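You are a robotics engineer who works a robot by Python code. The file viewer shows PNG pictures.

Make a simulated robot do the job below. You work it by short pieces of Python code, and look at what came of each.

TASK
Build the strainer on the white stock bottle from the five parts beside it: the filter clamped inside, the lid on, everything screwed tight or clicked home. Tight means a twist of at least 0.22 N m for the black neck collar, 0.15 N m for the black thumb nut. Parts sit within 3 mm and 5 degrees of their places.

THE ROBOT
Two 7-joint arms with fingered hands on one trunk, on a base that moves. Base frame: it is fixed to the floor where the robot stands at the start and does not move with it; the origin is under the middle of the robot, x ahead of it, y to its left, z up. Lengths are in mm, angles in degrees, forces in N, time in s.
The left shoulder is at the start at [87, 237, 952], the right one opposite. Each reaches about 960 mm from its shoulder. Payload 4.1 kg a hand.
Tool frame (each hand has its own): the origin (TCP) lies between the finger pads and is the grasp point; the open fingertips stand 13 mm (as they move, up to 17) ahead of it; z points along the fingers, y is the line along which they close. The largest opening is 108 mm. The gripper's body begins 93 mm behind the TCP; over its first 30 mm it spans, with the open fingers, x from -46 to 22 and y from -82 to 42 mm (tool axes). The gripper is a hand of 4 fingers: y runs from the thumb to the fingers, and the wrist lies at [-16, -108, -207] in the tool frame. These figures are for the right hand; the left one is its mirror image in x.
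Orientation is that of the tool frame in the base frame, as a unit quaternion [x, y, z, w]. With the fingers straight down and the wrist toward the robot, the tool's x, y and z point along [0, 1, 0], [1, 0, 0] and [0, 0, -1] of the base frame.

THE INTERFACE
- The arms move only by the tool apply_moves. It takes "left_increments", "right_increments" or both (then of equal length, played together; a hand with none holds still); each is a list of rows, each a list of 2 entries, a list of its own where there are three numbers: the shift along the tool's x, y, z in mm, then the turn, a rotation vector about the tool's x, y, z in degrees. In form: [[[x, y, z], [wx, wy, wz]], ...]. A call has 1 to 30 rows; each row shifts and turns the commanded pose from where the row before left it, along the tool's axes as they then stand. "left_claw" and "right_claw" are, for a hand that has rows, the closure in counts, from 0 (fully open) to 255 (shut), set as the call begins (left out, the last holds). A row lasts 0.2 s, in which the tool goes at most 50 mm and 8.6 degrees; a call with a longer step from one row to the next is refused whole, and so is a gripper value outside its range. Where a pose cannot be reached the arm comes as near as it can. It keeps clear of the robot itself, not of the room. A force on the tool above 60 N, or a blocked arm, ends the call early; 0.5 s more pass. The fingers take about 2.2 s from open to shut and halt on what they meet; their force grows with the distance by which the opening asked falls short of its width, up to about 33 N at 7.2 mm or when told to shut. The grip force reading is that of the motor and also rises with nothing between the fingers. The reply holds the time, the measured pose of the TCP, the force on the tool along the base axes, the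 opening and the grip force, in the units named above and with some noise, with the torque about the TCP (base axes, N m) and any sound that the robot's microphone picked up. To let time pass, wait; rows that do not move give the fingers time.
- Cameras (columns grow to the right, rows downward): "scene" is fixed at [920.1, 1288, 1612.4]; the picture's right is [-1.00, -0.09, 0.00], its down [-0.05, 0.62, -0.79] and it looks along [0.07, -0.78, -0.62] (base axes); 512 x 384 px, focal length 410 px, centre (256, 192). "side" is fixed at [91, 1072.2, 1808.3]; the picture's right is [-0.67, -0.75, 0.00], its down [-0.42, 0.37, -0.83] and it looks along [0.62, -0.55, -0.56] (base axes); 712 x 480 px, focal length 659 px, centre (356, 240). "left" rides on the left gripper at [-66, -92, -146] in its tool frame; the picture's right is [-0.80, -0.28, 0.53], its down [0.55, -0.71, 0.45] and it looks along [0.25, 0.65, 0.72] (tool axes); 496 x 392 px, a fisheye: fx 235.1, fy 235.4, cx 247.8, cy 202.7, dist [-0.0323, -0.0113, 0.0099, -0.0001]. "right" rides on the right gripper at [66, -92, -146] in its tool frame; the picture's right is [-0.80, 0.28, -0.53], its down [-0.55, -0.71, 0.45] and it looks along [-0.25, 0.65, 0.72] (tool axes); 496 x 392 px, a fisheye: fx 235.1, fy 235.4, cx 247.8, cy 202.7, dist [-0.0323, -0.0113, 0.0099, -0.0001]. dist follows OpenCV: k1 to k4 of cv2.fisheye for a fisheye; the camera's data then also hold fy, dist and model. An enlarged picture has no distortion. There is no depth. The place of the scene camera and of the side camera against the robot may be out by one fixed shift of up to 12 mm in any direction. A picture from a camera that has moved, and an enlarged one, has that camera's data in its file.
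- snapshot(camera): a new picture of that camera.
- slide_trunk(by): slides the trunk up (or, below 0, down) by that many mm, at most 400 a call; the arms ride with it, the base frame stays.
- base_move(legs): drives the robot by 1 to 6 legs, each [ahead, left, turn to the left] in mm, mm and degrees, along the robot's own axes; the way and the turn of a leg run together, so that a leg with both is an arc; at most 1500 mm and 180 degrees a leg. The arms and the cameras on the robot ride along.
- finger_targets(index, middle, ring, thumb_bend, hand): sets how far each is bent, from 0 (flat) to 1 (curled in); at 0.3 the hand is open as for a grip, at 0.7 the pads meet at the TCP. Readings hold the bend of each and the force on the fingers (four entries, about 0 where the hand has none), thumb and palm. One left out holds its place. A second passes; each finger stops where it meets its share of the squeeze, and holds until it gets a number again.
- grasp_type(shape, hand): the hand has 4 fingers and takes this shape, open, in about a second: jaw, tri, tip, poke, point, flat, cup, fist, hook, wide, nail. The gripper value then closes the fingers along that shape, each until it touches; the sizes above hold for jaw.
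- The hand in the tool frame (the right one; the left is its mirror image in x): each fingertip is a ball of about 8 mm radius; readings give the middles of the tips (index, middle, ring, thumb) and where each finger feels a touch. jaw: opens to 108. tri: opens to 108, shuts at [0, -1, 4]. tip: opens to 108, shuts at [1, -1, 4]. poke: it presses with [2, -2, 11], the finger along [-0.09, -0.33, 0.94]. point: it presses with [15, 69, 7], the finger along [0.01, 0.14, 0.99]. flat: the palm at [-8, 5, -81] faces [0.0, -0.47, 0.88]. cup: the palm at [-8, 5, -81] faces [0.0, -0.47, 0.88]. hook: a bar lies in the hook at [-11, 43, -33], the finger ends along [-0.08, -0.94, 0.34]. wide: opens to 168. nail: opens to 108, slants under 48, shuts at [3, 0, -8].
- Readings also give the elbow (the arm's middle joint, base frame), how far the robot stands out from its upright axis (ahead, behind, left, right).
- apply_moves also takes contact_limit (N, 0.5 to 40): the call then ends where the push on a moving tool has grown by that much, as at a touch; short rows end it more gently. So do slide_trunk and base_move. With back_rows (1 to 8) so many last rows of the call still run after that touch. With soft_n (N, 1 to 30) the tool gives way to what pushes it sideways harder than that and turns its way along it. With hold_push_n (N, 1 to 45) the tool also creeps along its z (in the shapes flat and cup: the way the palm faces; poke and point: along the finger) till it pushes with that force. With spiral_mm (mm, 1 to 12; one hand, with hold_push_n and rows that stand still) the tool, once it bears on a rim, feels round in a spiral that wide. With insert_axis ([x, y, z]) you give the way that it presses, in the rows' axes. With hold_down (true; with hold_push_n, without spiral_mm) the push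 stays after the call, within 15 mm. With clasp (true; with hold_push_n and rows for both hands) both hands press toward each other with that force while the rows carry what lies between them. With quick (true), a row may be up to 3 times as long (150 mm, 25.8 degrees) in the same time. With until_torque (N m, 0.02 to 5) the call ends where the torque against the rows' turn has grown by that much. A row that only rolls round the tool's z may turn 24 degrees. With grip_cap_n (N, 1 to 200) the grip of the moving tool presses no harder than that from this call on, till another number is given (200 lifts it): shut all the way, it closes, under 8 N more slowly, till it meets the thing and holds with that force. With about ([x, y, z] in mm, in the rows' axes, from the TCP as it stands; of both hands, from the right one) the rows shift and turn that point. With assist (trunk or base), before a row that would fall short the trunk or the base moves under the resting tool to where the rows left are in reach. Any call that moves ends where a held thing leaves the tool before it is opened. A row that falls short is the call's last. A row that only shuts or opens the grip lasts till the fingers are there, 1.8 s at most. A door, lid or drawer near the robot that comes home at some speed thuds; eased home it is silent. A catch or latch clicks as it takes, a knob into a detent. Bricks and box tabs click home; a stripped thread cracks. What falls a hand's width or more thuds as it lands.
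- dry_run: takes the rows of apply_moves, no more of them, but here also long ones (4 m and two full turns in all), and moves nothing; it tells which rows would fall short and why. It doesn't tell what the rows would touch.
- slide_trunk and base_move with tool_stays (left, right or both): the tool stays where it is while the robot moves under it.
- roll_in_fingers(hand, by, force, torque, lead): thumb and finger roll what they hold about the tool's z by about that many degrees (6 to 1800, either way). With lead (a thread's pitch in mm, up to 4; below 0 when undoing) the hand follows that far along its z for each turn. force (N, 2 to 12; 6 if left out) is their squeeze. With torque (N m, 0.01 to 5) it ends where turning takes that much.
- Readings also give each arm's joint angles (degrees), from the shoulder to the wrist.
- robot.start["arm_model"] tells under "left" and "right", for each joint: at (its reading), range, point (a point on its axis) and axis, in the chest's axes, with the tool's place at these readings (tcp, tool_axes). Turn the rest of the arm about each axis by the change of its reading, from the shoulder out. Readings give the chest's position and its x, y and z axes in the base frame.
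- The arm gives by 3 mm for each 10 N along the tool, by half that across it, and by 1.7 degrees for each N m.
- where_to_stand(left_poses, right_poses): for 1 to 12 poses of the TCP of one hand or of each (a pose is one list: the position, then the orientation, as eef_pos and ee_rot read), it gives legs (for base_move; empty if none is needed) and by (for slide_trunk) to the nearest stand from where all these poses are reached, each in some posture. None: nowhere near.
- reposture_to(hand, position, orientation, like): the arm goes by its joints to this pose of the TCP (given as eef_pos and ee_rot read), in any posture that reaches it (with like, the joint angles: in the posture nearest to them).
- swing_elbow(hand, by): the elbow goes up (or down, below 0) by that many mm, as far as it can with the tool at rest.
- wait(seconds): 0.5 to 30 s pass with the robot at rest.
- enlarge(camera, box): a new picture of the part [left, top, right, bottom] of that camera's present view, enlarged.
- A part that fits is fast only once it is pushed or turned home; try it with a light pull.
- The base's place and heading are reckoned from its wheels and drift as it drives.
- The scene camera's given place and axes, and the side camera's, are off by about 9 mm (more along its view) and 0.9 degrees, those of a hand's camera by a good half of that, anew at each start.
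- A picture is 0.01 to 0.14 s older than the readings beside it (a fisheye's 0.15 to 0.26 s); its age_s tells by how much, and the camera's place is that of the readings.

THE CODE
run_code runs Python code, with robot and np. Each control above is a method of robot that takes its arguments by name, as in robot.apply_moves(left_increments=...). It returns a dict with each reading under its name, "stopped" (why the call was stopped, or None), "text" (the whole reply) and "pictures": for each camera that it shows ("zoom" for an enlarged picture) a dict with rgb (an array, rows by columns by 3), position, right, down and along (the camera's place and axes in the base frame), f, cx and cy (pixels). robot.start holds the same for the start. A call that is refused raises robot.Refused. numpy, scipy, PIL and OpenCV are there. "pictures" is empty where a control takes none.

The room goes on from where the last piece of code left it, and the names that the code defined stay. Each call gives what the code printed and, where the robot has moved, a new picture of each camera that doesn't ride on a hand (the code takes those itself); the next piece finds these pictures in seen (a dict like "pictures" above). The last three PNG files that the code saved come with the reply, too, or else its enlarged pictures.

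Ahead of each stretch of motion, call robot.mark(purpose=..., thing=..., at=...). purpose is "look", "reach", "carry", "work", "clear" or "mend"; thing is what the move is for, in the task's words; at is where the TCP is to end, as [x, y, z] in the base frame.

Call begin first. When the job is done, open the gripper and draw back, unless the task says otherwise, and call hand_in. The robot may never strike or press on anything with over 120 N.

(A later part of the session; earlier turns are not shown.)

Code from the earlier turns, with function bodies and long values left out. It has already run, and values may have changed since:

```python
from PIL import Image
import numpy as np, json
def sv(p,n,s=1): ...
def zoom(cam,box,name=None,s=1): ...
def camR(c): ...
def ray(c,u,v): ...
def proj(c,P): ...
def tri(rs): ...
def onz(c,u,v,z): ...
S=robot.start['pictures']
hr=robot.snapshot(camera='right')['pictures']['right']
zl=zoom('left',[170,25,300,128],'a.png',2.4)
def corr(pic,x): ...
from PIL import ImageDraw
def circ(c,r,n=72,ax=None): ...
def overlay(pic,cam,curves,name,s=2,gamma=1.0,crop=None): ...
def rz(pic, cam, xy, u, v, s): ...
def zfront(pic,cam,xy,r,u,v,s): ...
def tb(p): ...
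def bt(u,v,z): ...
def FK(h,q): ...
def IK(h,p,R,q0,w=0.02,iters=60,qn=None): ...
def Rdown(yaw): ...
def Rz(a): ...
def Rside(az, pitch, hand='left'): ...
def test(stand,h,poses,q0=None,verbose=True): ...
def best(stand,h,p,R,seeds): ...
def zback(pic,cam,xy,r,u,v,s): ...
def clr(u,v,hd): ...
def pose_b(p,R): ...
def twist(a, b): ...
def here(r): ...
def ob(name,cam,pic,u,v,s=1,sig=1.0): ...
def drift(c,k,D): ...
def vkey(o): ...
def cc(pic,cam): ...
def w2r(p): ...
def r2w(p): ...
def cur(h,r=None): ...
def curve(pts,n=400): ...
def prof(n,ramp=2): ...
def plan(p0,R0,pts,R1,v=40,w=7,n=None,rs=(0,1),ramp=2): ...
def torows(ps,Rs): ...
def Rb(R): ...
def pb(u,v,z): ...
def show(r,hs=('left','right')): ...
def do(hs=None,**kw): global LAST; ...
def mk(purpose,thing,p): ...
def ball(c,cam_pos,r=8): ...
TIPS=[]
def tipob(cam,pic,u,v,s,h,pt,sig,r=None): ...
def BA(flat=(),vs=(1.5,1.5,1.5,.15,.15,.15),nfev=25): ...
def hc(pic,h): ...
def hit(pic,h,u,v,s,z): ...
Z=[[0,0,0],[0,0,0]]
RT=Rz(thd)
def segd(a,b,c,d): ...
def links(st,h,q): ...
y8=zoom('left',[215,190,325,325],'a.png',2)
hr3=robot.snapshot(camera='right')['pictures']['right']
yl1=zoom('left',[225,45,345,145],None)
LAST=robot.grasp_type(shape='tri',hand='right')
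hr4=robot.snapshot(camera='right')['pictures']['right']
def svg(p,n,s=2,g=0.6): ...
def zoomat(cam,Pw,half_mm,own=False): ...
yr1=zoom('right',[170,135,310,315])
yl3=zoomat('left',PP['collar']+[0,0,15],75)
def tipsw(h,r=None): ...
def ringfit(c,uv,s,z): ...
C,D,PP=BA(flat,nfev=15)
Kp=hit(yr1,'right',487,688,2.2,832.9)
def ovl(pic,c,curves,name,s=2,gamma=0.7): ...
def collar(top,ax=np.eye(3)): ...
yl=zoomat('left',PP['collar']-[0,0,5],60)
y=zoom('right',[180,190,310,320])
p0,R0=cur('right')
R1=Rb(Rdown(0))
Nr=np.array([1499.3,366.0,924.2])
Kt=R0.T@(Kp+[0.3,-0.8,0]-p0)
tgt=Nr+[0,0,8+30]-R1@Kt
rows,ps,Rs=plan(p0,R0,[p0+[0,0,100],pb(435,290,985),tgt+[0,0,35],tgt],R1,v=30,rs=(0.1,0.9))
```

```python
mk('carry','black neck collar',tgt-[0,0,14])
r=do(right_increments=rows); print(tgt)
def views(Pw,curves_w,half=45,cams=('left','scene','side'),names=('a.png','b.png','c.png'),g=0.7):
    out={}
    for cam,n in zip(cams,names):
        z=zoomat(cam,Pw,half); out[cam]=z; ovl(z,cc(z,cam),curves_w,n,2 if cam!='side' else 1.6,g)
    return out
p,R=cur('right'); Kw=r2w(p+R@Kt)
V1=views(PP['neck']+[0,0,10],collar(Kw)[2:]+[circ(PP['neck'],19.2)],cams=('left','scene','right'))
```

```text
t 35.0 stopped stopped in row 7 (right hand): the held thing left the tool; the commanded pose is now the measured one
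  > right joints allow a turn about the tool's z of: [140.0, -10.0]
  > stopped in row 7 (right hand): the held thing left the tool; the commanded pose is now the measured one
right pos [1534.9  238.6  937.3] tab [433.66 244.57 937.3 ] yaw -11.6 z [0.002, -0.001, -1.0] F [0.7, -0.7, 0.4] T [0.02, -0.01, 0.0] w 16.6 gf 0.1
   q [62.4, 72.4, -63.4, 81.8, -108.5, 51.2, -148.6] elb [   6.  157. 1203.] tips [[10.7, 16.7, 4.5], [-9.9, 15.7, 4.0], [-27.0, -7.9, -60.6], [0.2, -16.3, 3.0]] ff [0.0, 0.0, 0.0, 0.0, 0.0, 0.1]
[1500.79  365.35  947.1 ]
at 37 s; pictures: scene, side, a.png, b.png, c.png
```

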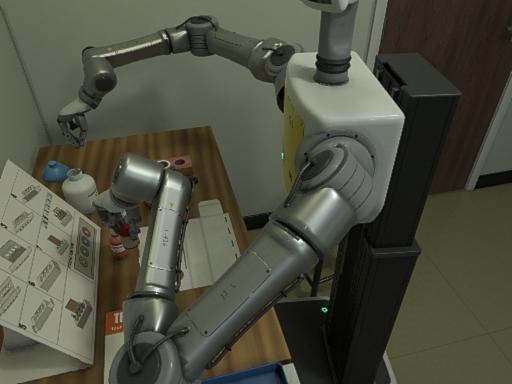

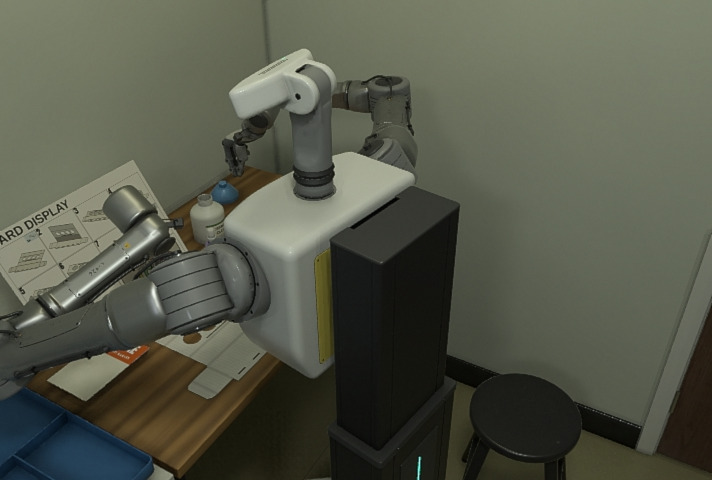

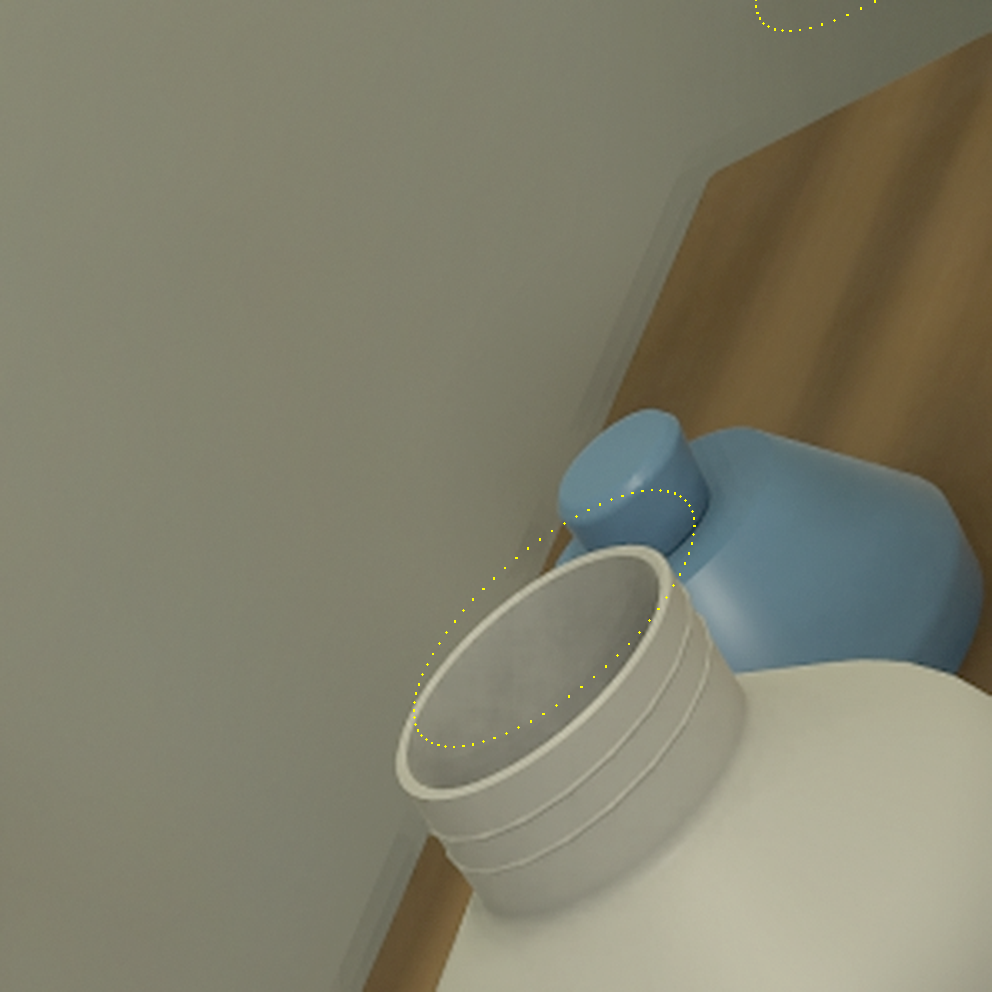

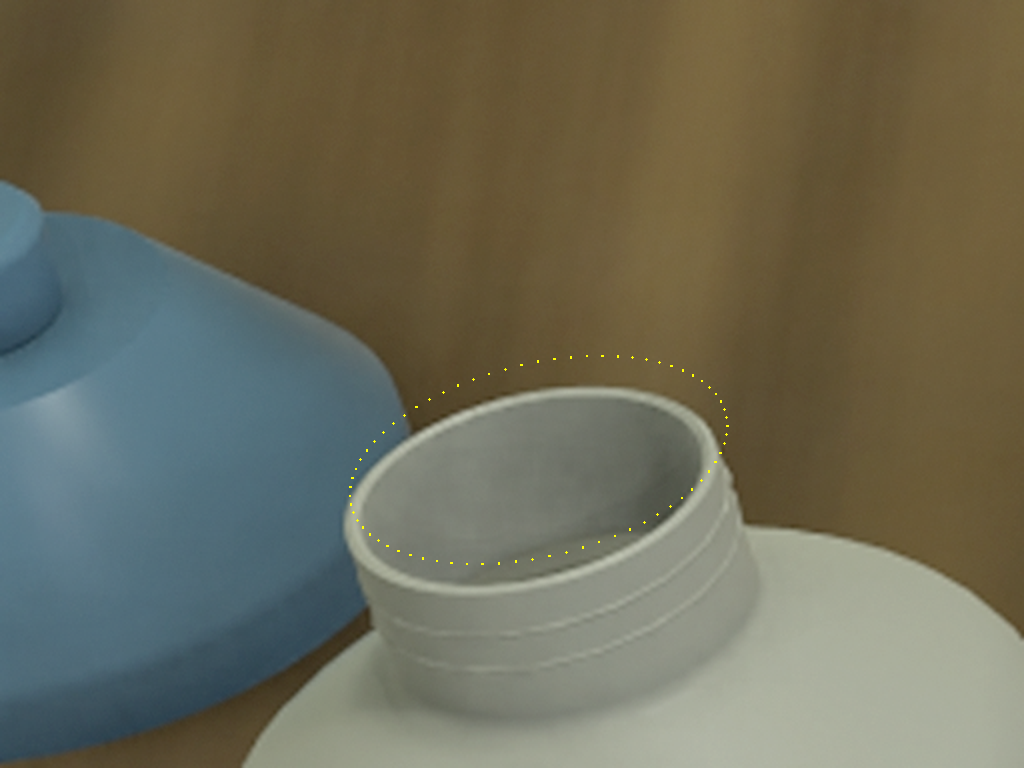

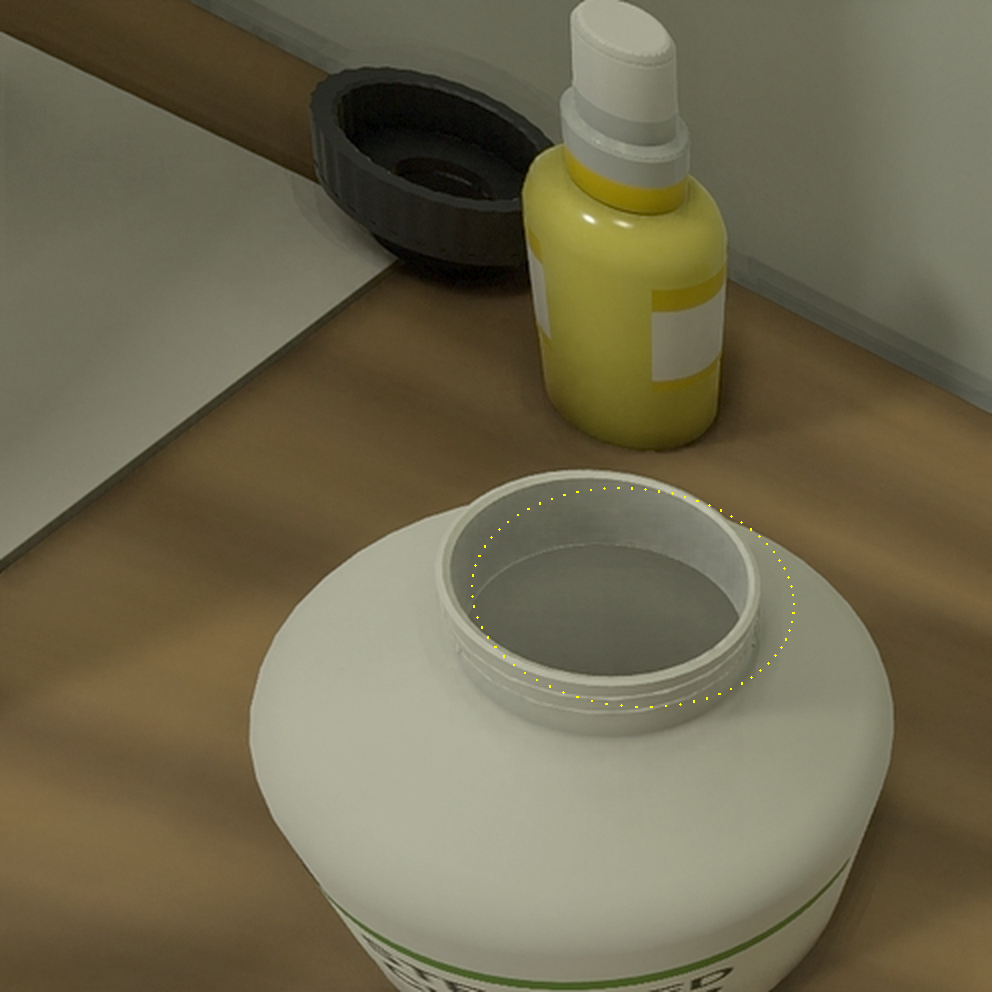

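```python
print(LAST['text'][-600:])
hr5=robot.snapshot(camera='right')['pictures']['right']; svg(hr5,'a.png',2.2,0.8)
hl5=robot.snapshot(camera='left')['pictures']['left']; svg(hl5,'b.png',2.2,0.8)
yr5=zoom('right',[40,90,150,200]); svg(yr5,'c.png',2.2,0.7)
```

```text
6.7, 4.5], [-9.9, 15.7, 4.0], [-27.0, -7.9, -60.6], [0.2, -16.3, 3.0]]
right_joint angles: [62.4, 72.4, -63.4, 81.8, -108.5, 51.2, -148.6]
right_elbow: [1160.8, 13.1, 1202.8]
right joints allow a turn about the tool's z of: [140.0, -10.0]
trunk travel left (down, up): [-702.0, 238.0]
robot x, y, heading: [765.2, 498.5, 9.9]
stands out: [773.0, 289.0, 506.0, 620.0]
chest position: [769.7, 501.1, 1195.4]
chest axes: [[0.9856, 0.1688, -0.0043], [-0.1688, 0.9856, 0.0019], [0.0046, -0.0011, 1.0]]
stopped in row 7 (right hand): the held thing left the tool; the commanded pose is now the measured one
at 37 s; pictures: a.png, b.png, c.png
```

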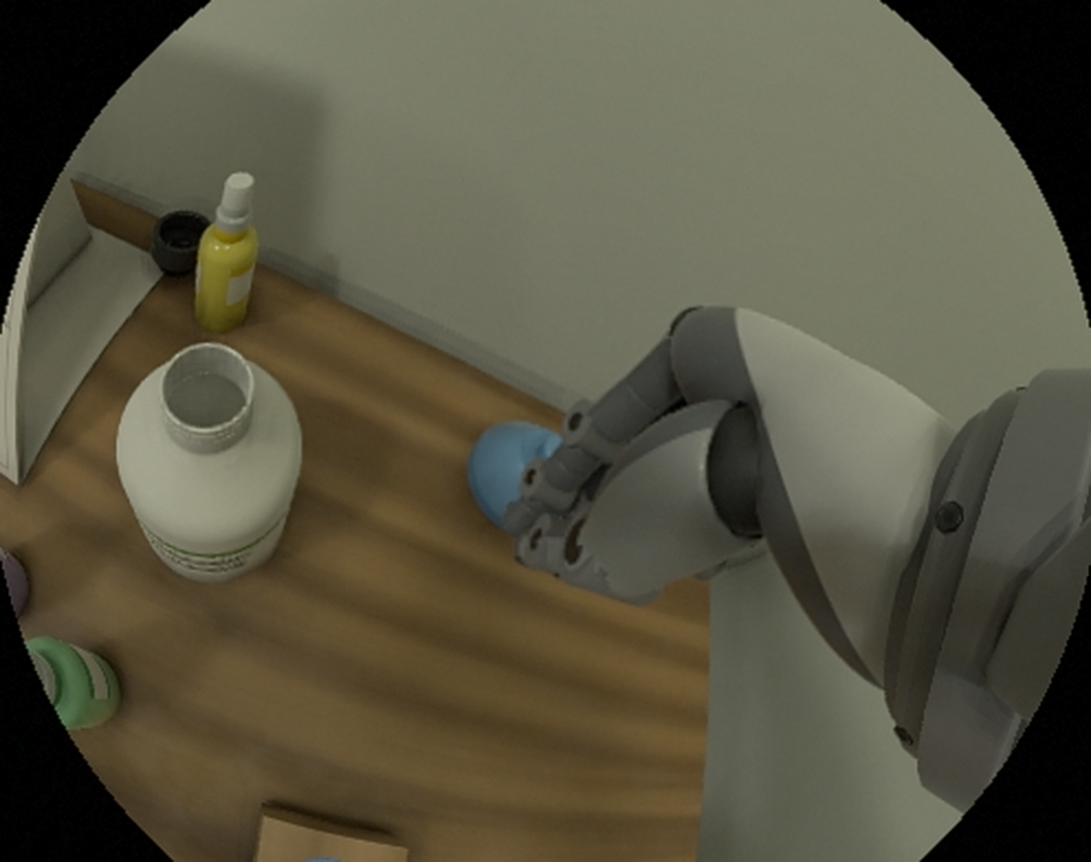

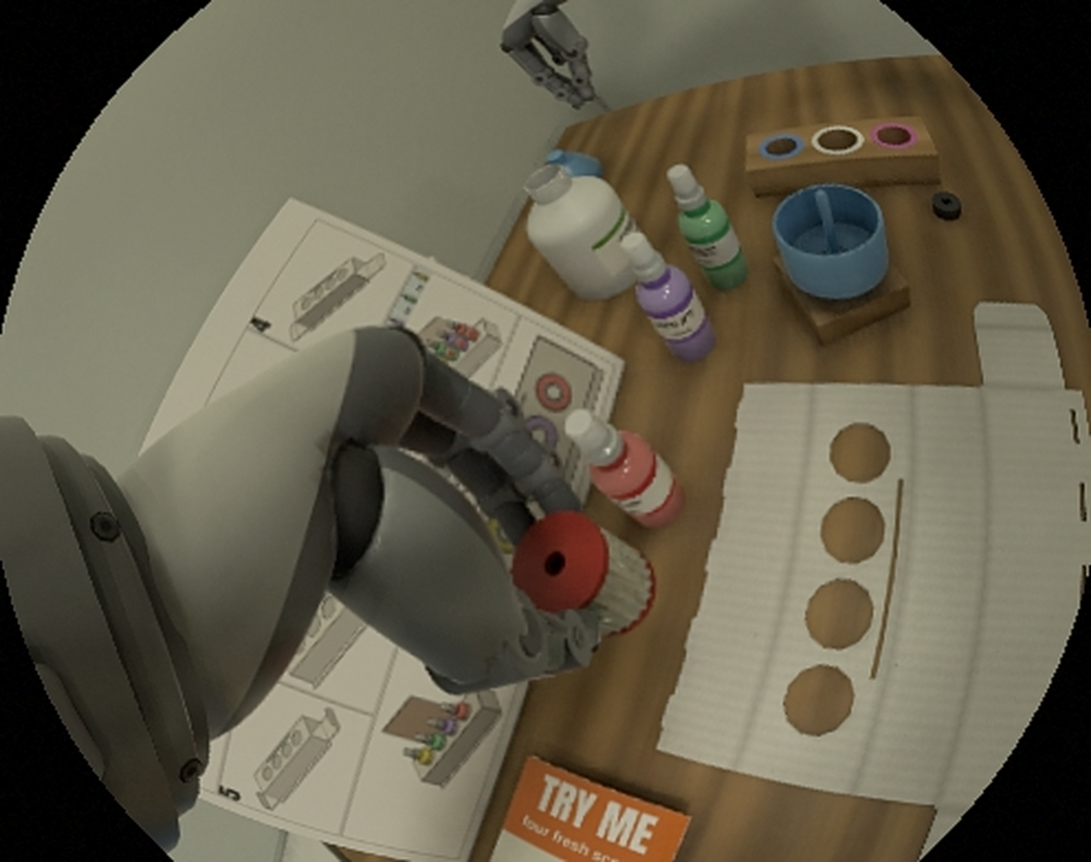

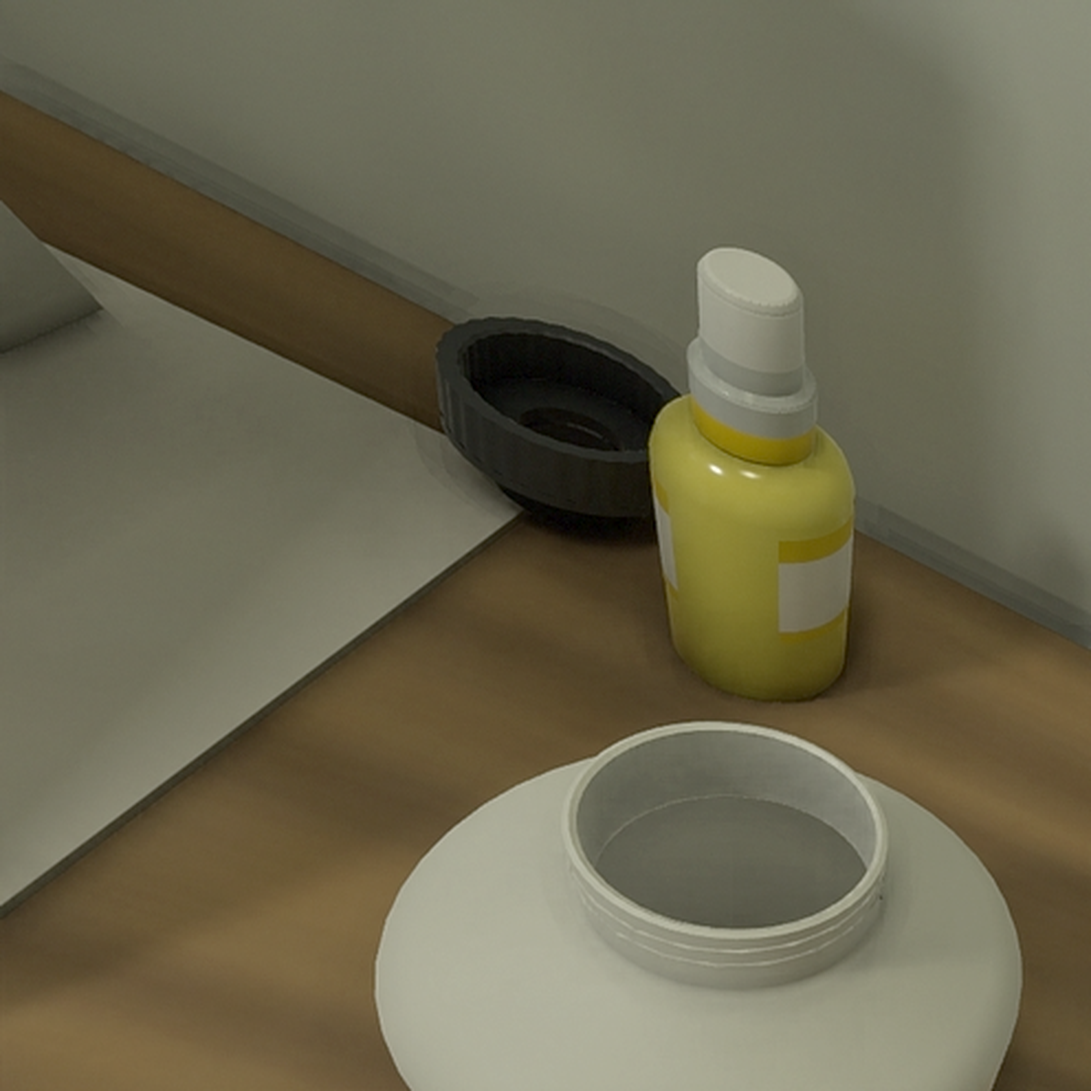

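```python
c=cc(yr5,'right')
ck,rk,e=ringfit(c,[(437,352),(460,325),(510,317),(580,331),(650,372),(640,461),(590,460),(520,437),(462,393)],2.2,832.3); print('collar',tb(ck),rk,e)
cn,rn,e=ringfit(c,[(566,822),(610,752),(715,721),(830,756),(887,840),(850,908),(745,939),(620,902)],2.2,PP['neck'][2]); print('neck',tb(cn),rn,e,'was',tb(PP['neck']))
print('yellow',tb(onz(c,748/2.2,276/2.2,PP['yellow'][2])),'was',tb(PP['yellow']))
for n,u,v,z in [('foot edge',0,905,804),('foot edge',522,514,804),('foot back',45,243,804),('foot back',438,428,804),('strut',100,308,804),('strut',0,350,804),('table back',0,92,802.5),('table back',1090,650,802.5)]:
    print(n,tb(onz(c,u/2.2,v/2.2,z)))
print('yellow r',rz(yr5,'right',PP['yellow'],650,460,2.2),rz(yr5,'right',PP['yellow'],855,490,2.2),rz(yr5,'right',PP['yellow'],672,640,2.2))
c=cc(hr5,'right')
for n,u,v,z in [('poster BR',18,485,802.5),('table far',72,180,802.5)]: print(n,tb(onz(c,u/2.2,v/2.2,z)))
print('ptop',tb(PP['ptop']),'tc2',tb(PP['tc2']))
ovl(yr5,cc(yr5,'right'),collar(ck-[0,0,30],np.diag([1,-1,-1])),'a.png',2.2)
yr6=zoom('right',[0,10,110,160]); svg(yr6,'b.png',2.2,0.7)
```

```text
collar [593.41 500.21 832.3 ] 22.87360316101388 1.3479303697298655
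neck [442.86 381.32 923.55] 18.68219899806119 0.25282367641092923 was [441.91 376.44 923.55]
yellow [566.84 443.61 913.95] was [566.49 443.89 913.95]
foot edge [437.48 502.99 804.  ]
foot edge [572.51 501.86 804.  ]
foot back [585.68 601.68 804.  ]
foot back [586.59 528.18 804.  ]
strut [575.08 584.89 804.  ]
strut [552.43 585.37 804.  ]
table back [623.91 637.19 802.5 ]
table back [623.9  372.58 802.5 ]
yellow r (18.6, 862.6) (20.2, 866.8) (18.5, 802.2)
poster BR [394.69 505.54 802.5 ]
table far [623.55 665.47 802.5 ]
ptop [ 545.25  503.56 1064.4 ] tc2 [623.06  -0.42 802.85]
at 37 s; pictures: a.png, b.png
```

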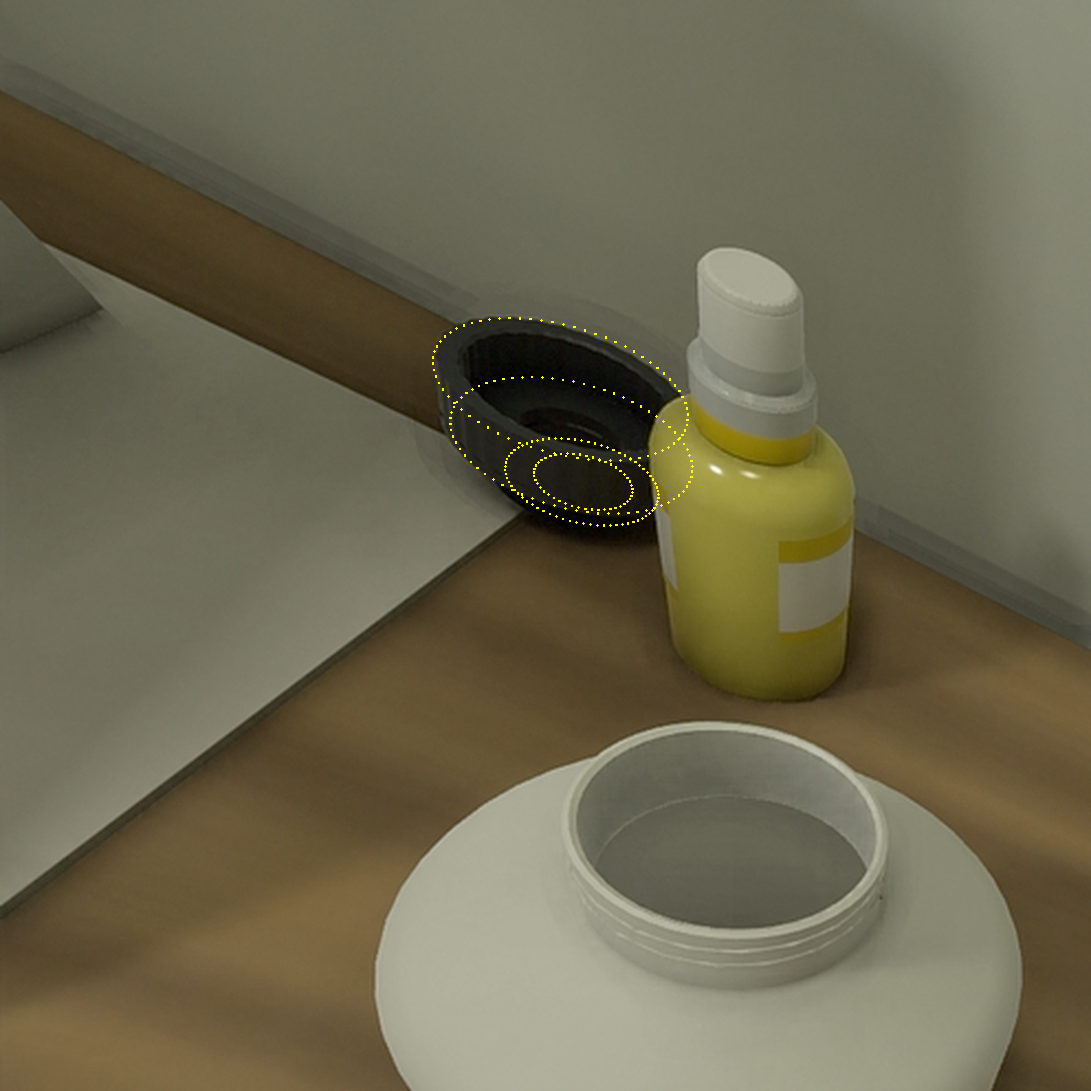

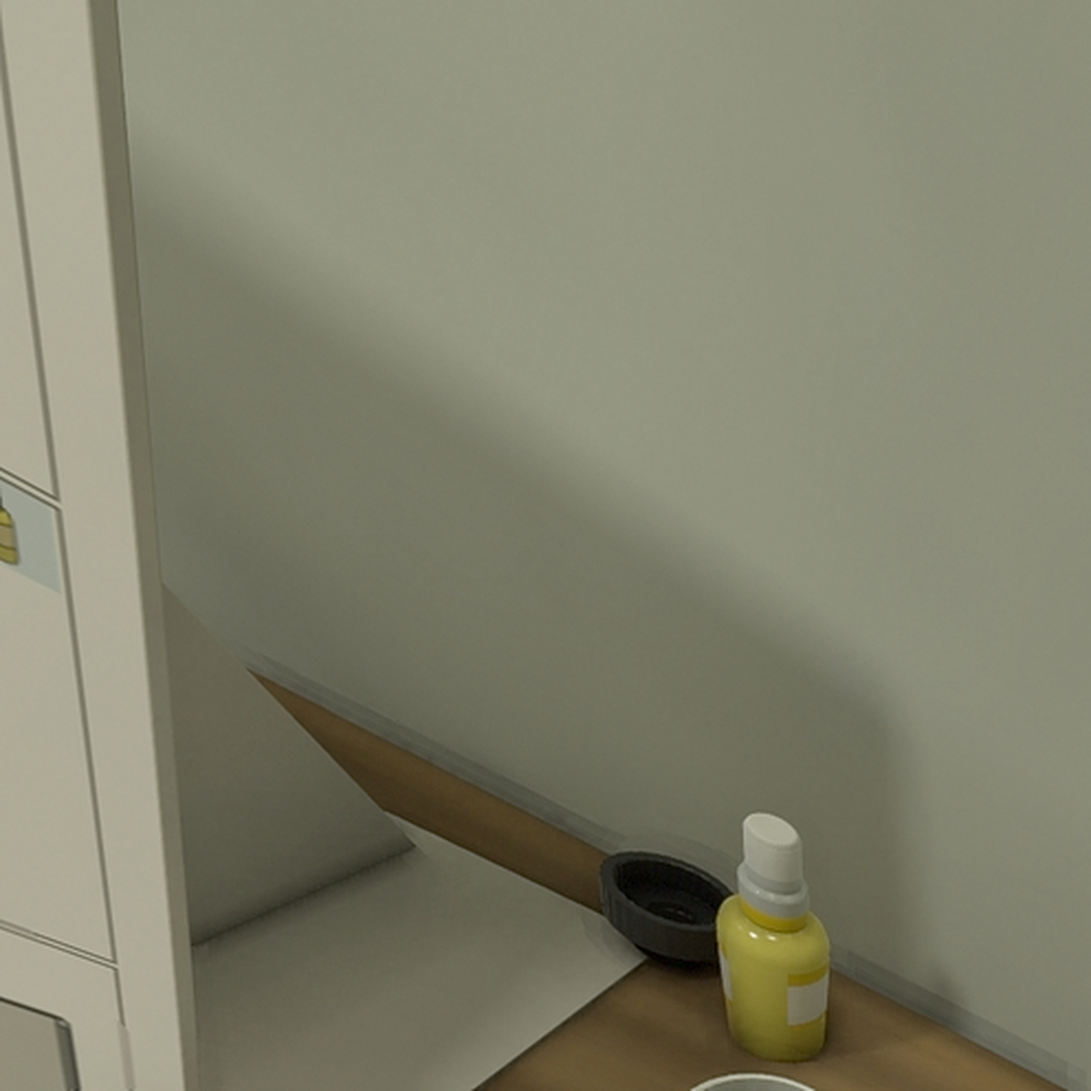

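```python
y9=zoom('left',[215,190,325,325])
def redc(p):
    a=np.asarray(p['rgb']).astype(float); m=(a[...,0]>2.2*a[...,1])&(a[...,0]>50); 
    g=a.sum(2); sub=g[190:250,150:210]<35; ys,xs=np.nonzero(sub); return m.sum(),np.array(np.nonzero(m)).mean(1)[::-1],(xs.mean()+150,ys.mean()+190)
print(redc(y8),redc(y9)); print(LAST['left_fingertips'],LAST['left_finger forces'],LAST['left_width'])
yl6=zoom('left',[225,45,345,145])
Image.fromarray(np.hstack([np.asarray(y8['rgb']),np.asarray(y9['rgb'])]).astype(np.uint8)).resize((1488,744)).save('a.png')
Image.fromarray(np.hstack([np.asarray(yl1['rgb']),np.asarray(yl6['rgb'])]).astype(np.uint8)).resize((1488,744)).save('b.png')
# wall position from the room's corner line
print('corner',tb(tri([ray(cc(S['side'],'side'),272,100),ray(corr(hr,C['right']),690/2,75/2)])[0]))
for pic,c,uv in [(zl,corr(zl,C['left']),[(935/2.4,0),(1025/2.4,250/2.4)]),(S['scene'],cc(S['scene'],'scene'),[(5,15),(52,144)]),(yl1,cc(yl1,'left'),[(348/2.2,0),(435/2.2,205/2.2)]),(hr4,cc(hr4,'right'),[(975/2,245/2),(830/2,352/2)]),(S['side'],cc(S['side'],'side'),[(265,0),(277,173)]),(hr3,cc(hr3,'right'),[(605/2,622/2),(750/2,592/2)])]:
    o,d1=ray(c,*uv[0]); _,d2=ray(c,*uv[1]); o=tb(o); d=RT.T@(d1+d2); d=d[:2]/np.linalg.norm(d[:2])
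    print(o[:2],d,'u at v=-160,-170,-180:',[round(o[0]+d[0]/d[1]*(v-o[1]),1) for v in(-160,-170,-180)])
```

```text
(np.int64(12928), array([194.16, 207.18]), (np.float64(177.67706013363028), np.float64(216.96659242761692))) (np.int64(17731), array([209.84, 204.57]), (np.float64(177.76624857468644), np.float64(216.03420752565563)))
[[-9.0, 20.6, 4.4], [9.1, 19.6, 4.5], [27.5, -3.7, -71.2], [2.4, -27.2, 2.5]] [5.3, 6.1, 0.0, 0.0, 11.3, 0.0] 30.4
corner [ 422.12  -29.46 1160.42]
[-590.21  735.87] [ 0.8  -0.61] u at v=-160,-170,-180: [np.float64(588.8), np.float64(601.9), np.float64(615.1)]
[ 182.39 1427.4 ] [ 0.27 -0.96] u at v=-160,-170,-180: [np.float64(623.1), np.float64(625.9), np.float64(628.7)]
[188.6  725.57] [ 0.44 -0.9 ] u at v=-160,-170,-180: [np.float64(616.9), np.float64(621.7), np.float64(626.6)]
[358.42 299.84] [ 0.49 -0.87] u at v=-160,-170,-180: [np.float64(613.6), np.float64(619.2), np.float64(624.7)]
[-661.38 1503.63] [ 0.61 -0.8 ] u at v=-160,-170,-180: [np.float64(606.4), np.float64(614.0), np.float64(621.6)]
[382.85 660.55] [ 0.28 -0.96] u at v=-160,-170,-180: [np.float64(623.8), np.float64(626.7), np.float64(629.6)]
at 37 s; pictures: a.png, b.png
```

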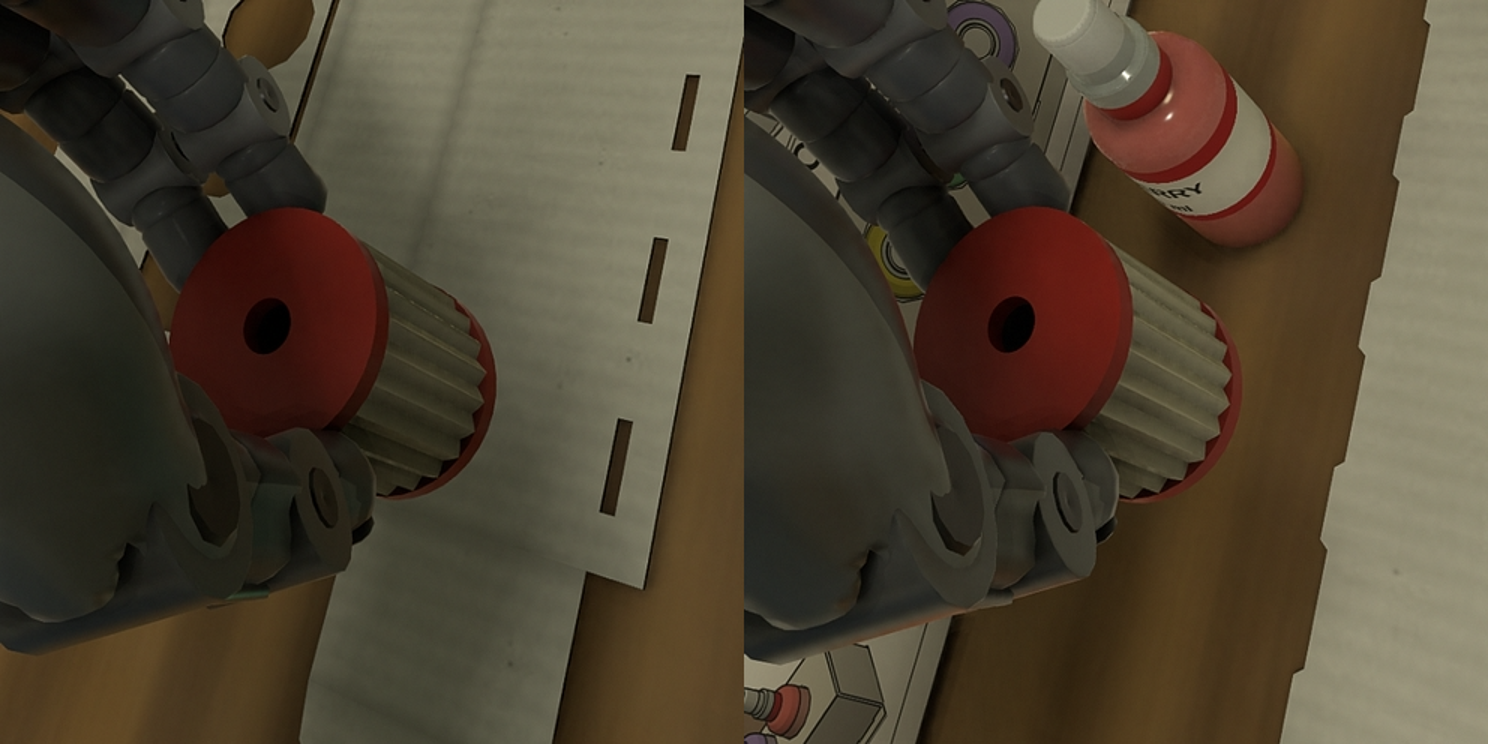

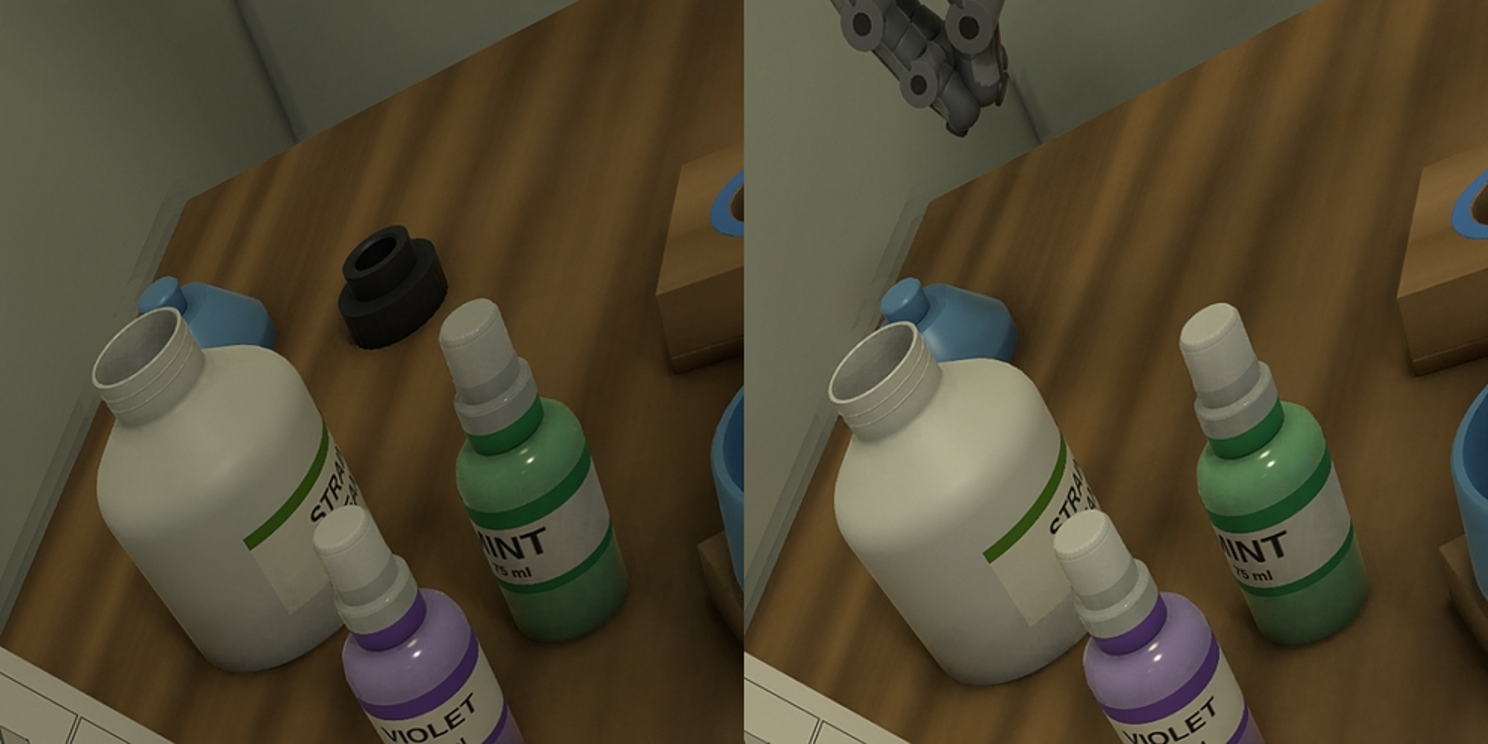

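```python
pT,RTt=TIPS[-1][7],TIPS[-1][8]
for n,a_,b_ in [('iPIP',(120,461),(731,202)),('iDIP',(198,592),(636,306)),('tMCP',(520,198),(665,815)),('tIP',(617,399),(523,915))]:
    w,e=tri([ray(cc(yl3,'left'),a_[0]/2.2,a_[1]/2.2),ray(cc(yr1,'right'),b_[0]/2.2,b_[1]/2.2)]); print(n,RTt.T@(w2r(w)-pT),e)
ys1=zoom('scene',[45,35,150,150]); ys2=zoom('side',[205,80,310,185])
p,R=cur('right'); 
def axpts(h):
    p,R=cur(h); sx=1 if h=='right' else -1
    return [np.array([r2w(p+R@np.array(t)) for t in [(0,0,0),(66*sx,-92,-146),(-16*sx,-108,-207),(-16*sx,-108+33,-207+44),(-16*sx,-108+60,-207+80)]])]
ovl(ys1,cc(ys1,'scene'),axpts('right'),'a.png',2.2,0.7); ovl(ys2,cc(ys2,'side'),axpts('right'),'b.png',1.8,0.7)
ys3=zoom('side',[60,170,210,290]); ovl(ys3,cc(ys3,'side'),axpts('left'),'c.png',1.6,0.7)
print(ys1['f']*2.2/np.linalg.norm(r2w(p)+[0,0,150]-ys1['position']),ys2['f']*1.8/np.linalg.norm(r2w(p)+[0,0,150]-ys2['position']))
```

```text
iPIP [ 18.14  51.35 -37.02] [0.5, 0.5]
iDIP [16.38 50.12 -9.44] [0.4, 0.4]
tMCP [  9.8  -47.52 -52.68] [0.3, 0.3]
tIP [  4.66 -48.47 -17.46] [0.4, 0.4]
2.2705050653350605 2.9847651844180434
at 37 s; pictures: a.png, b.png, c.png
```

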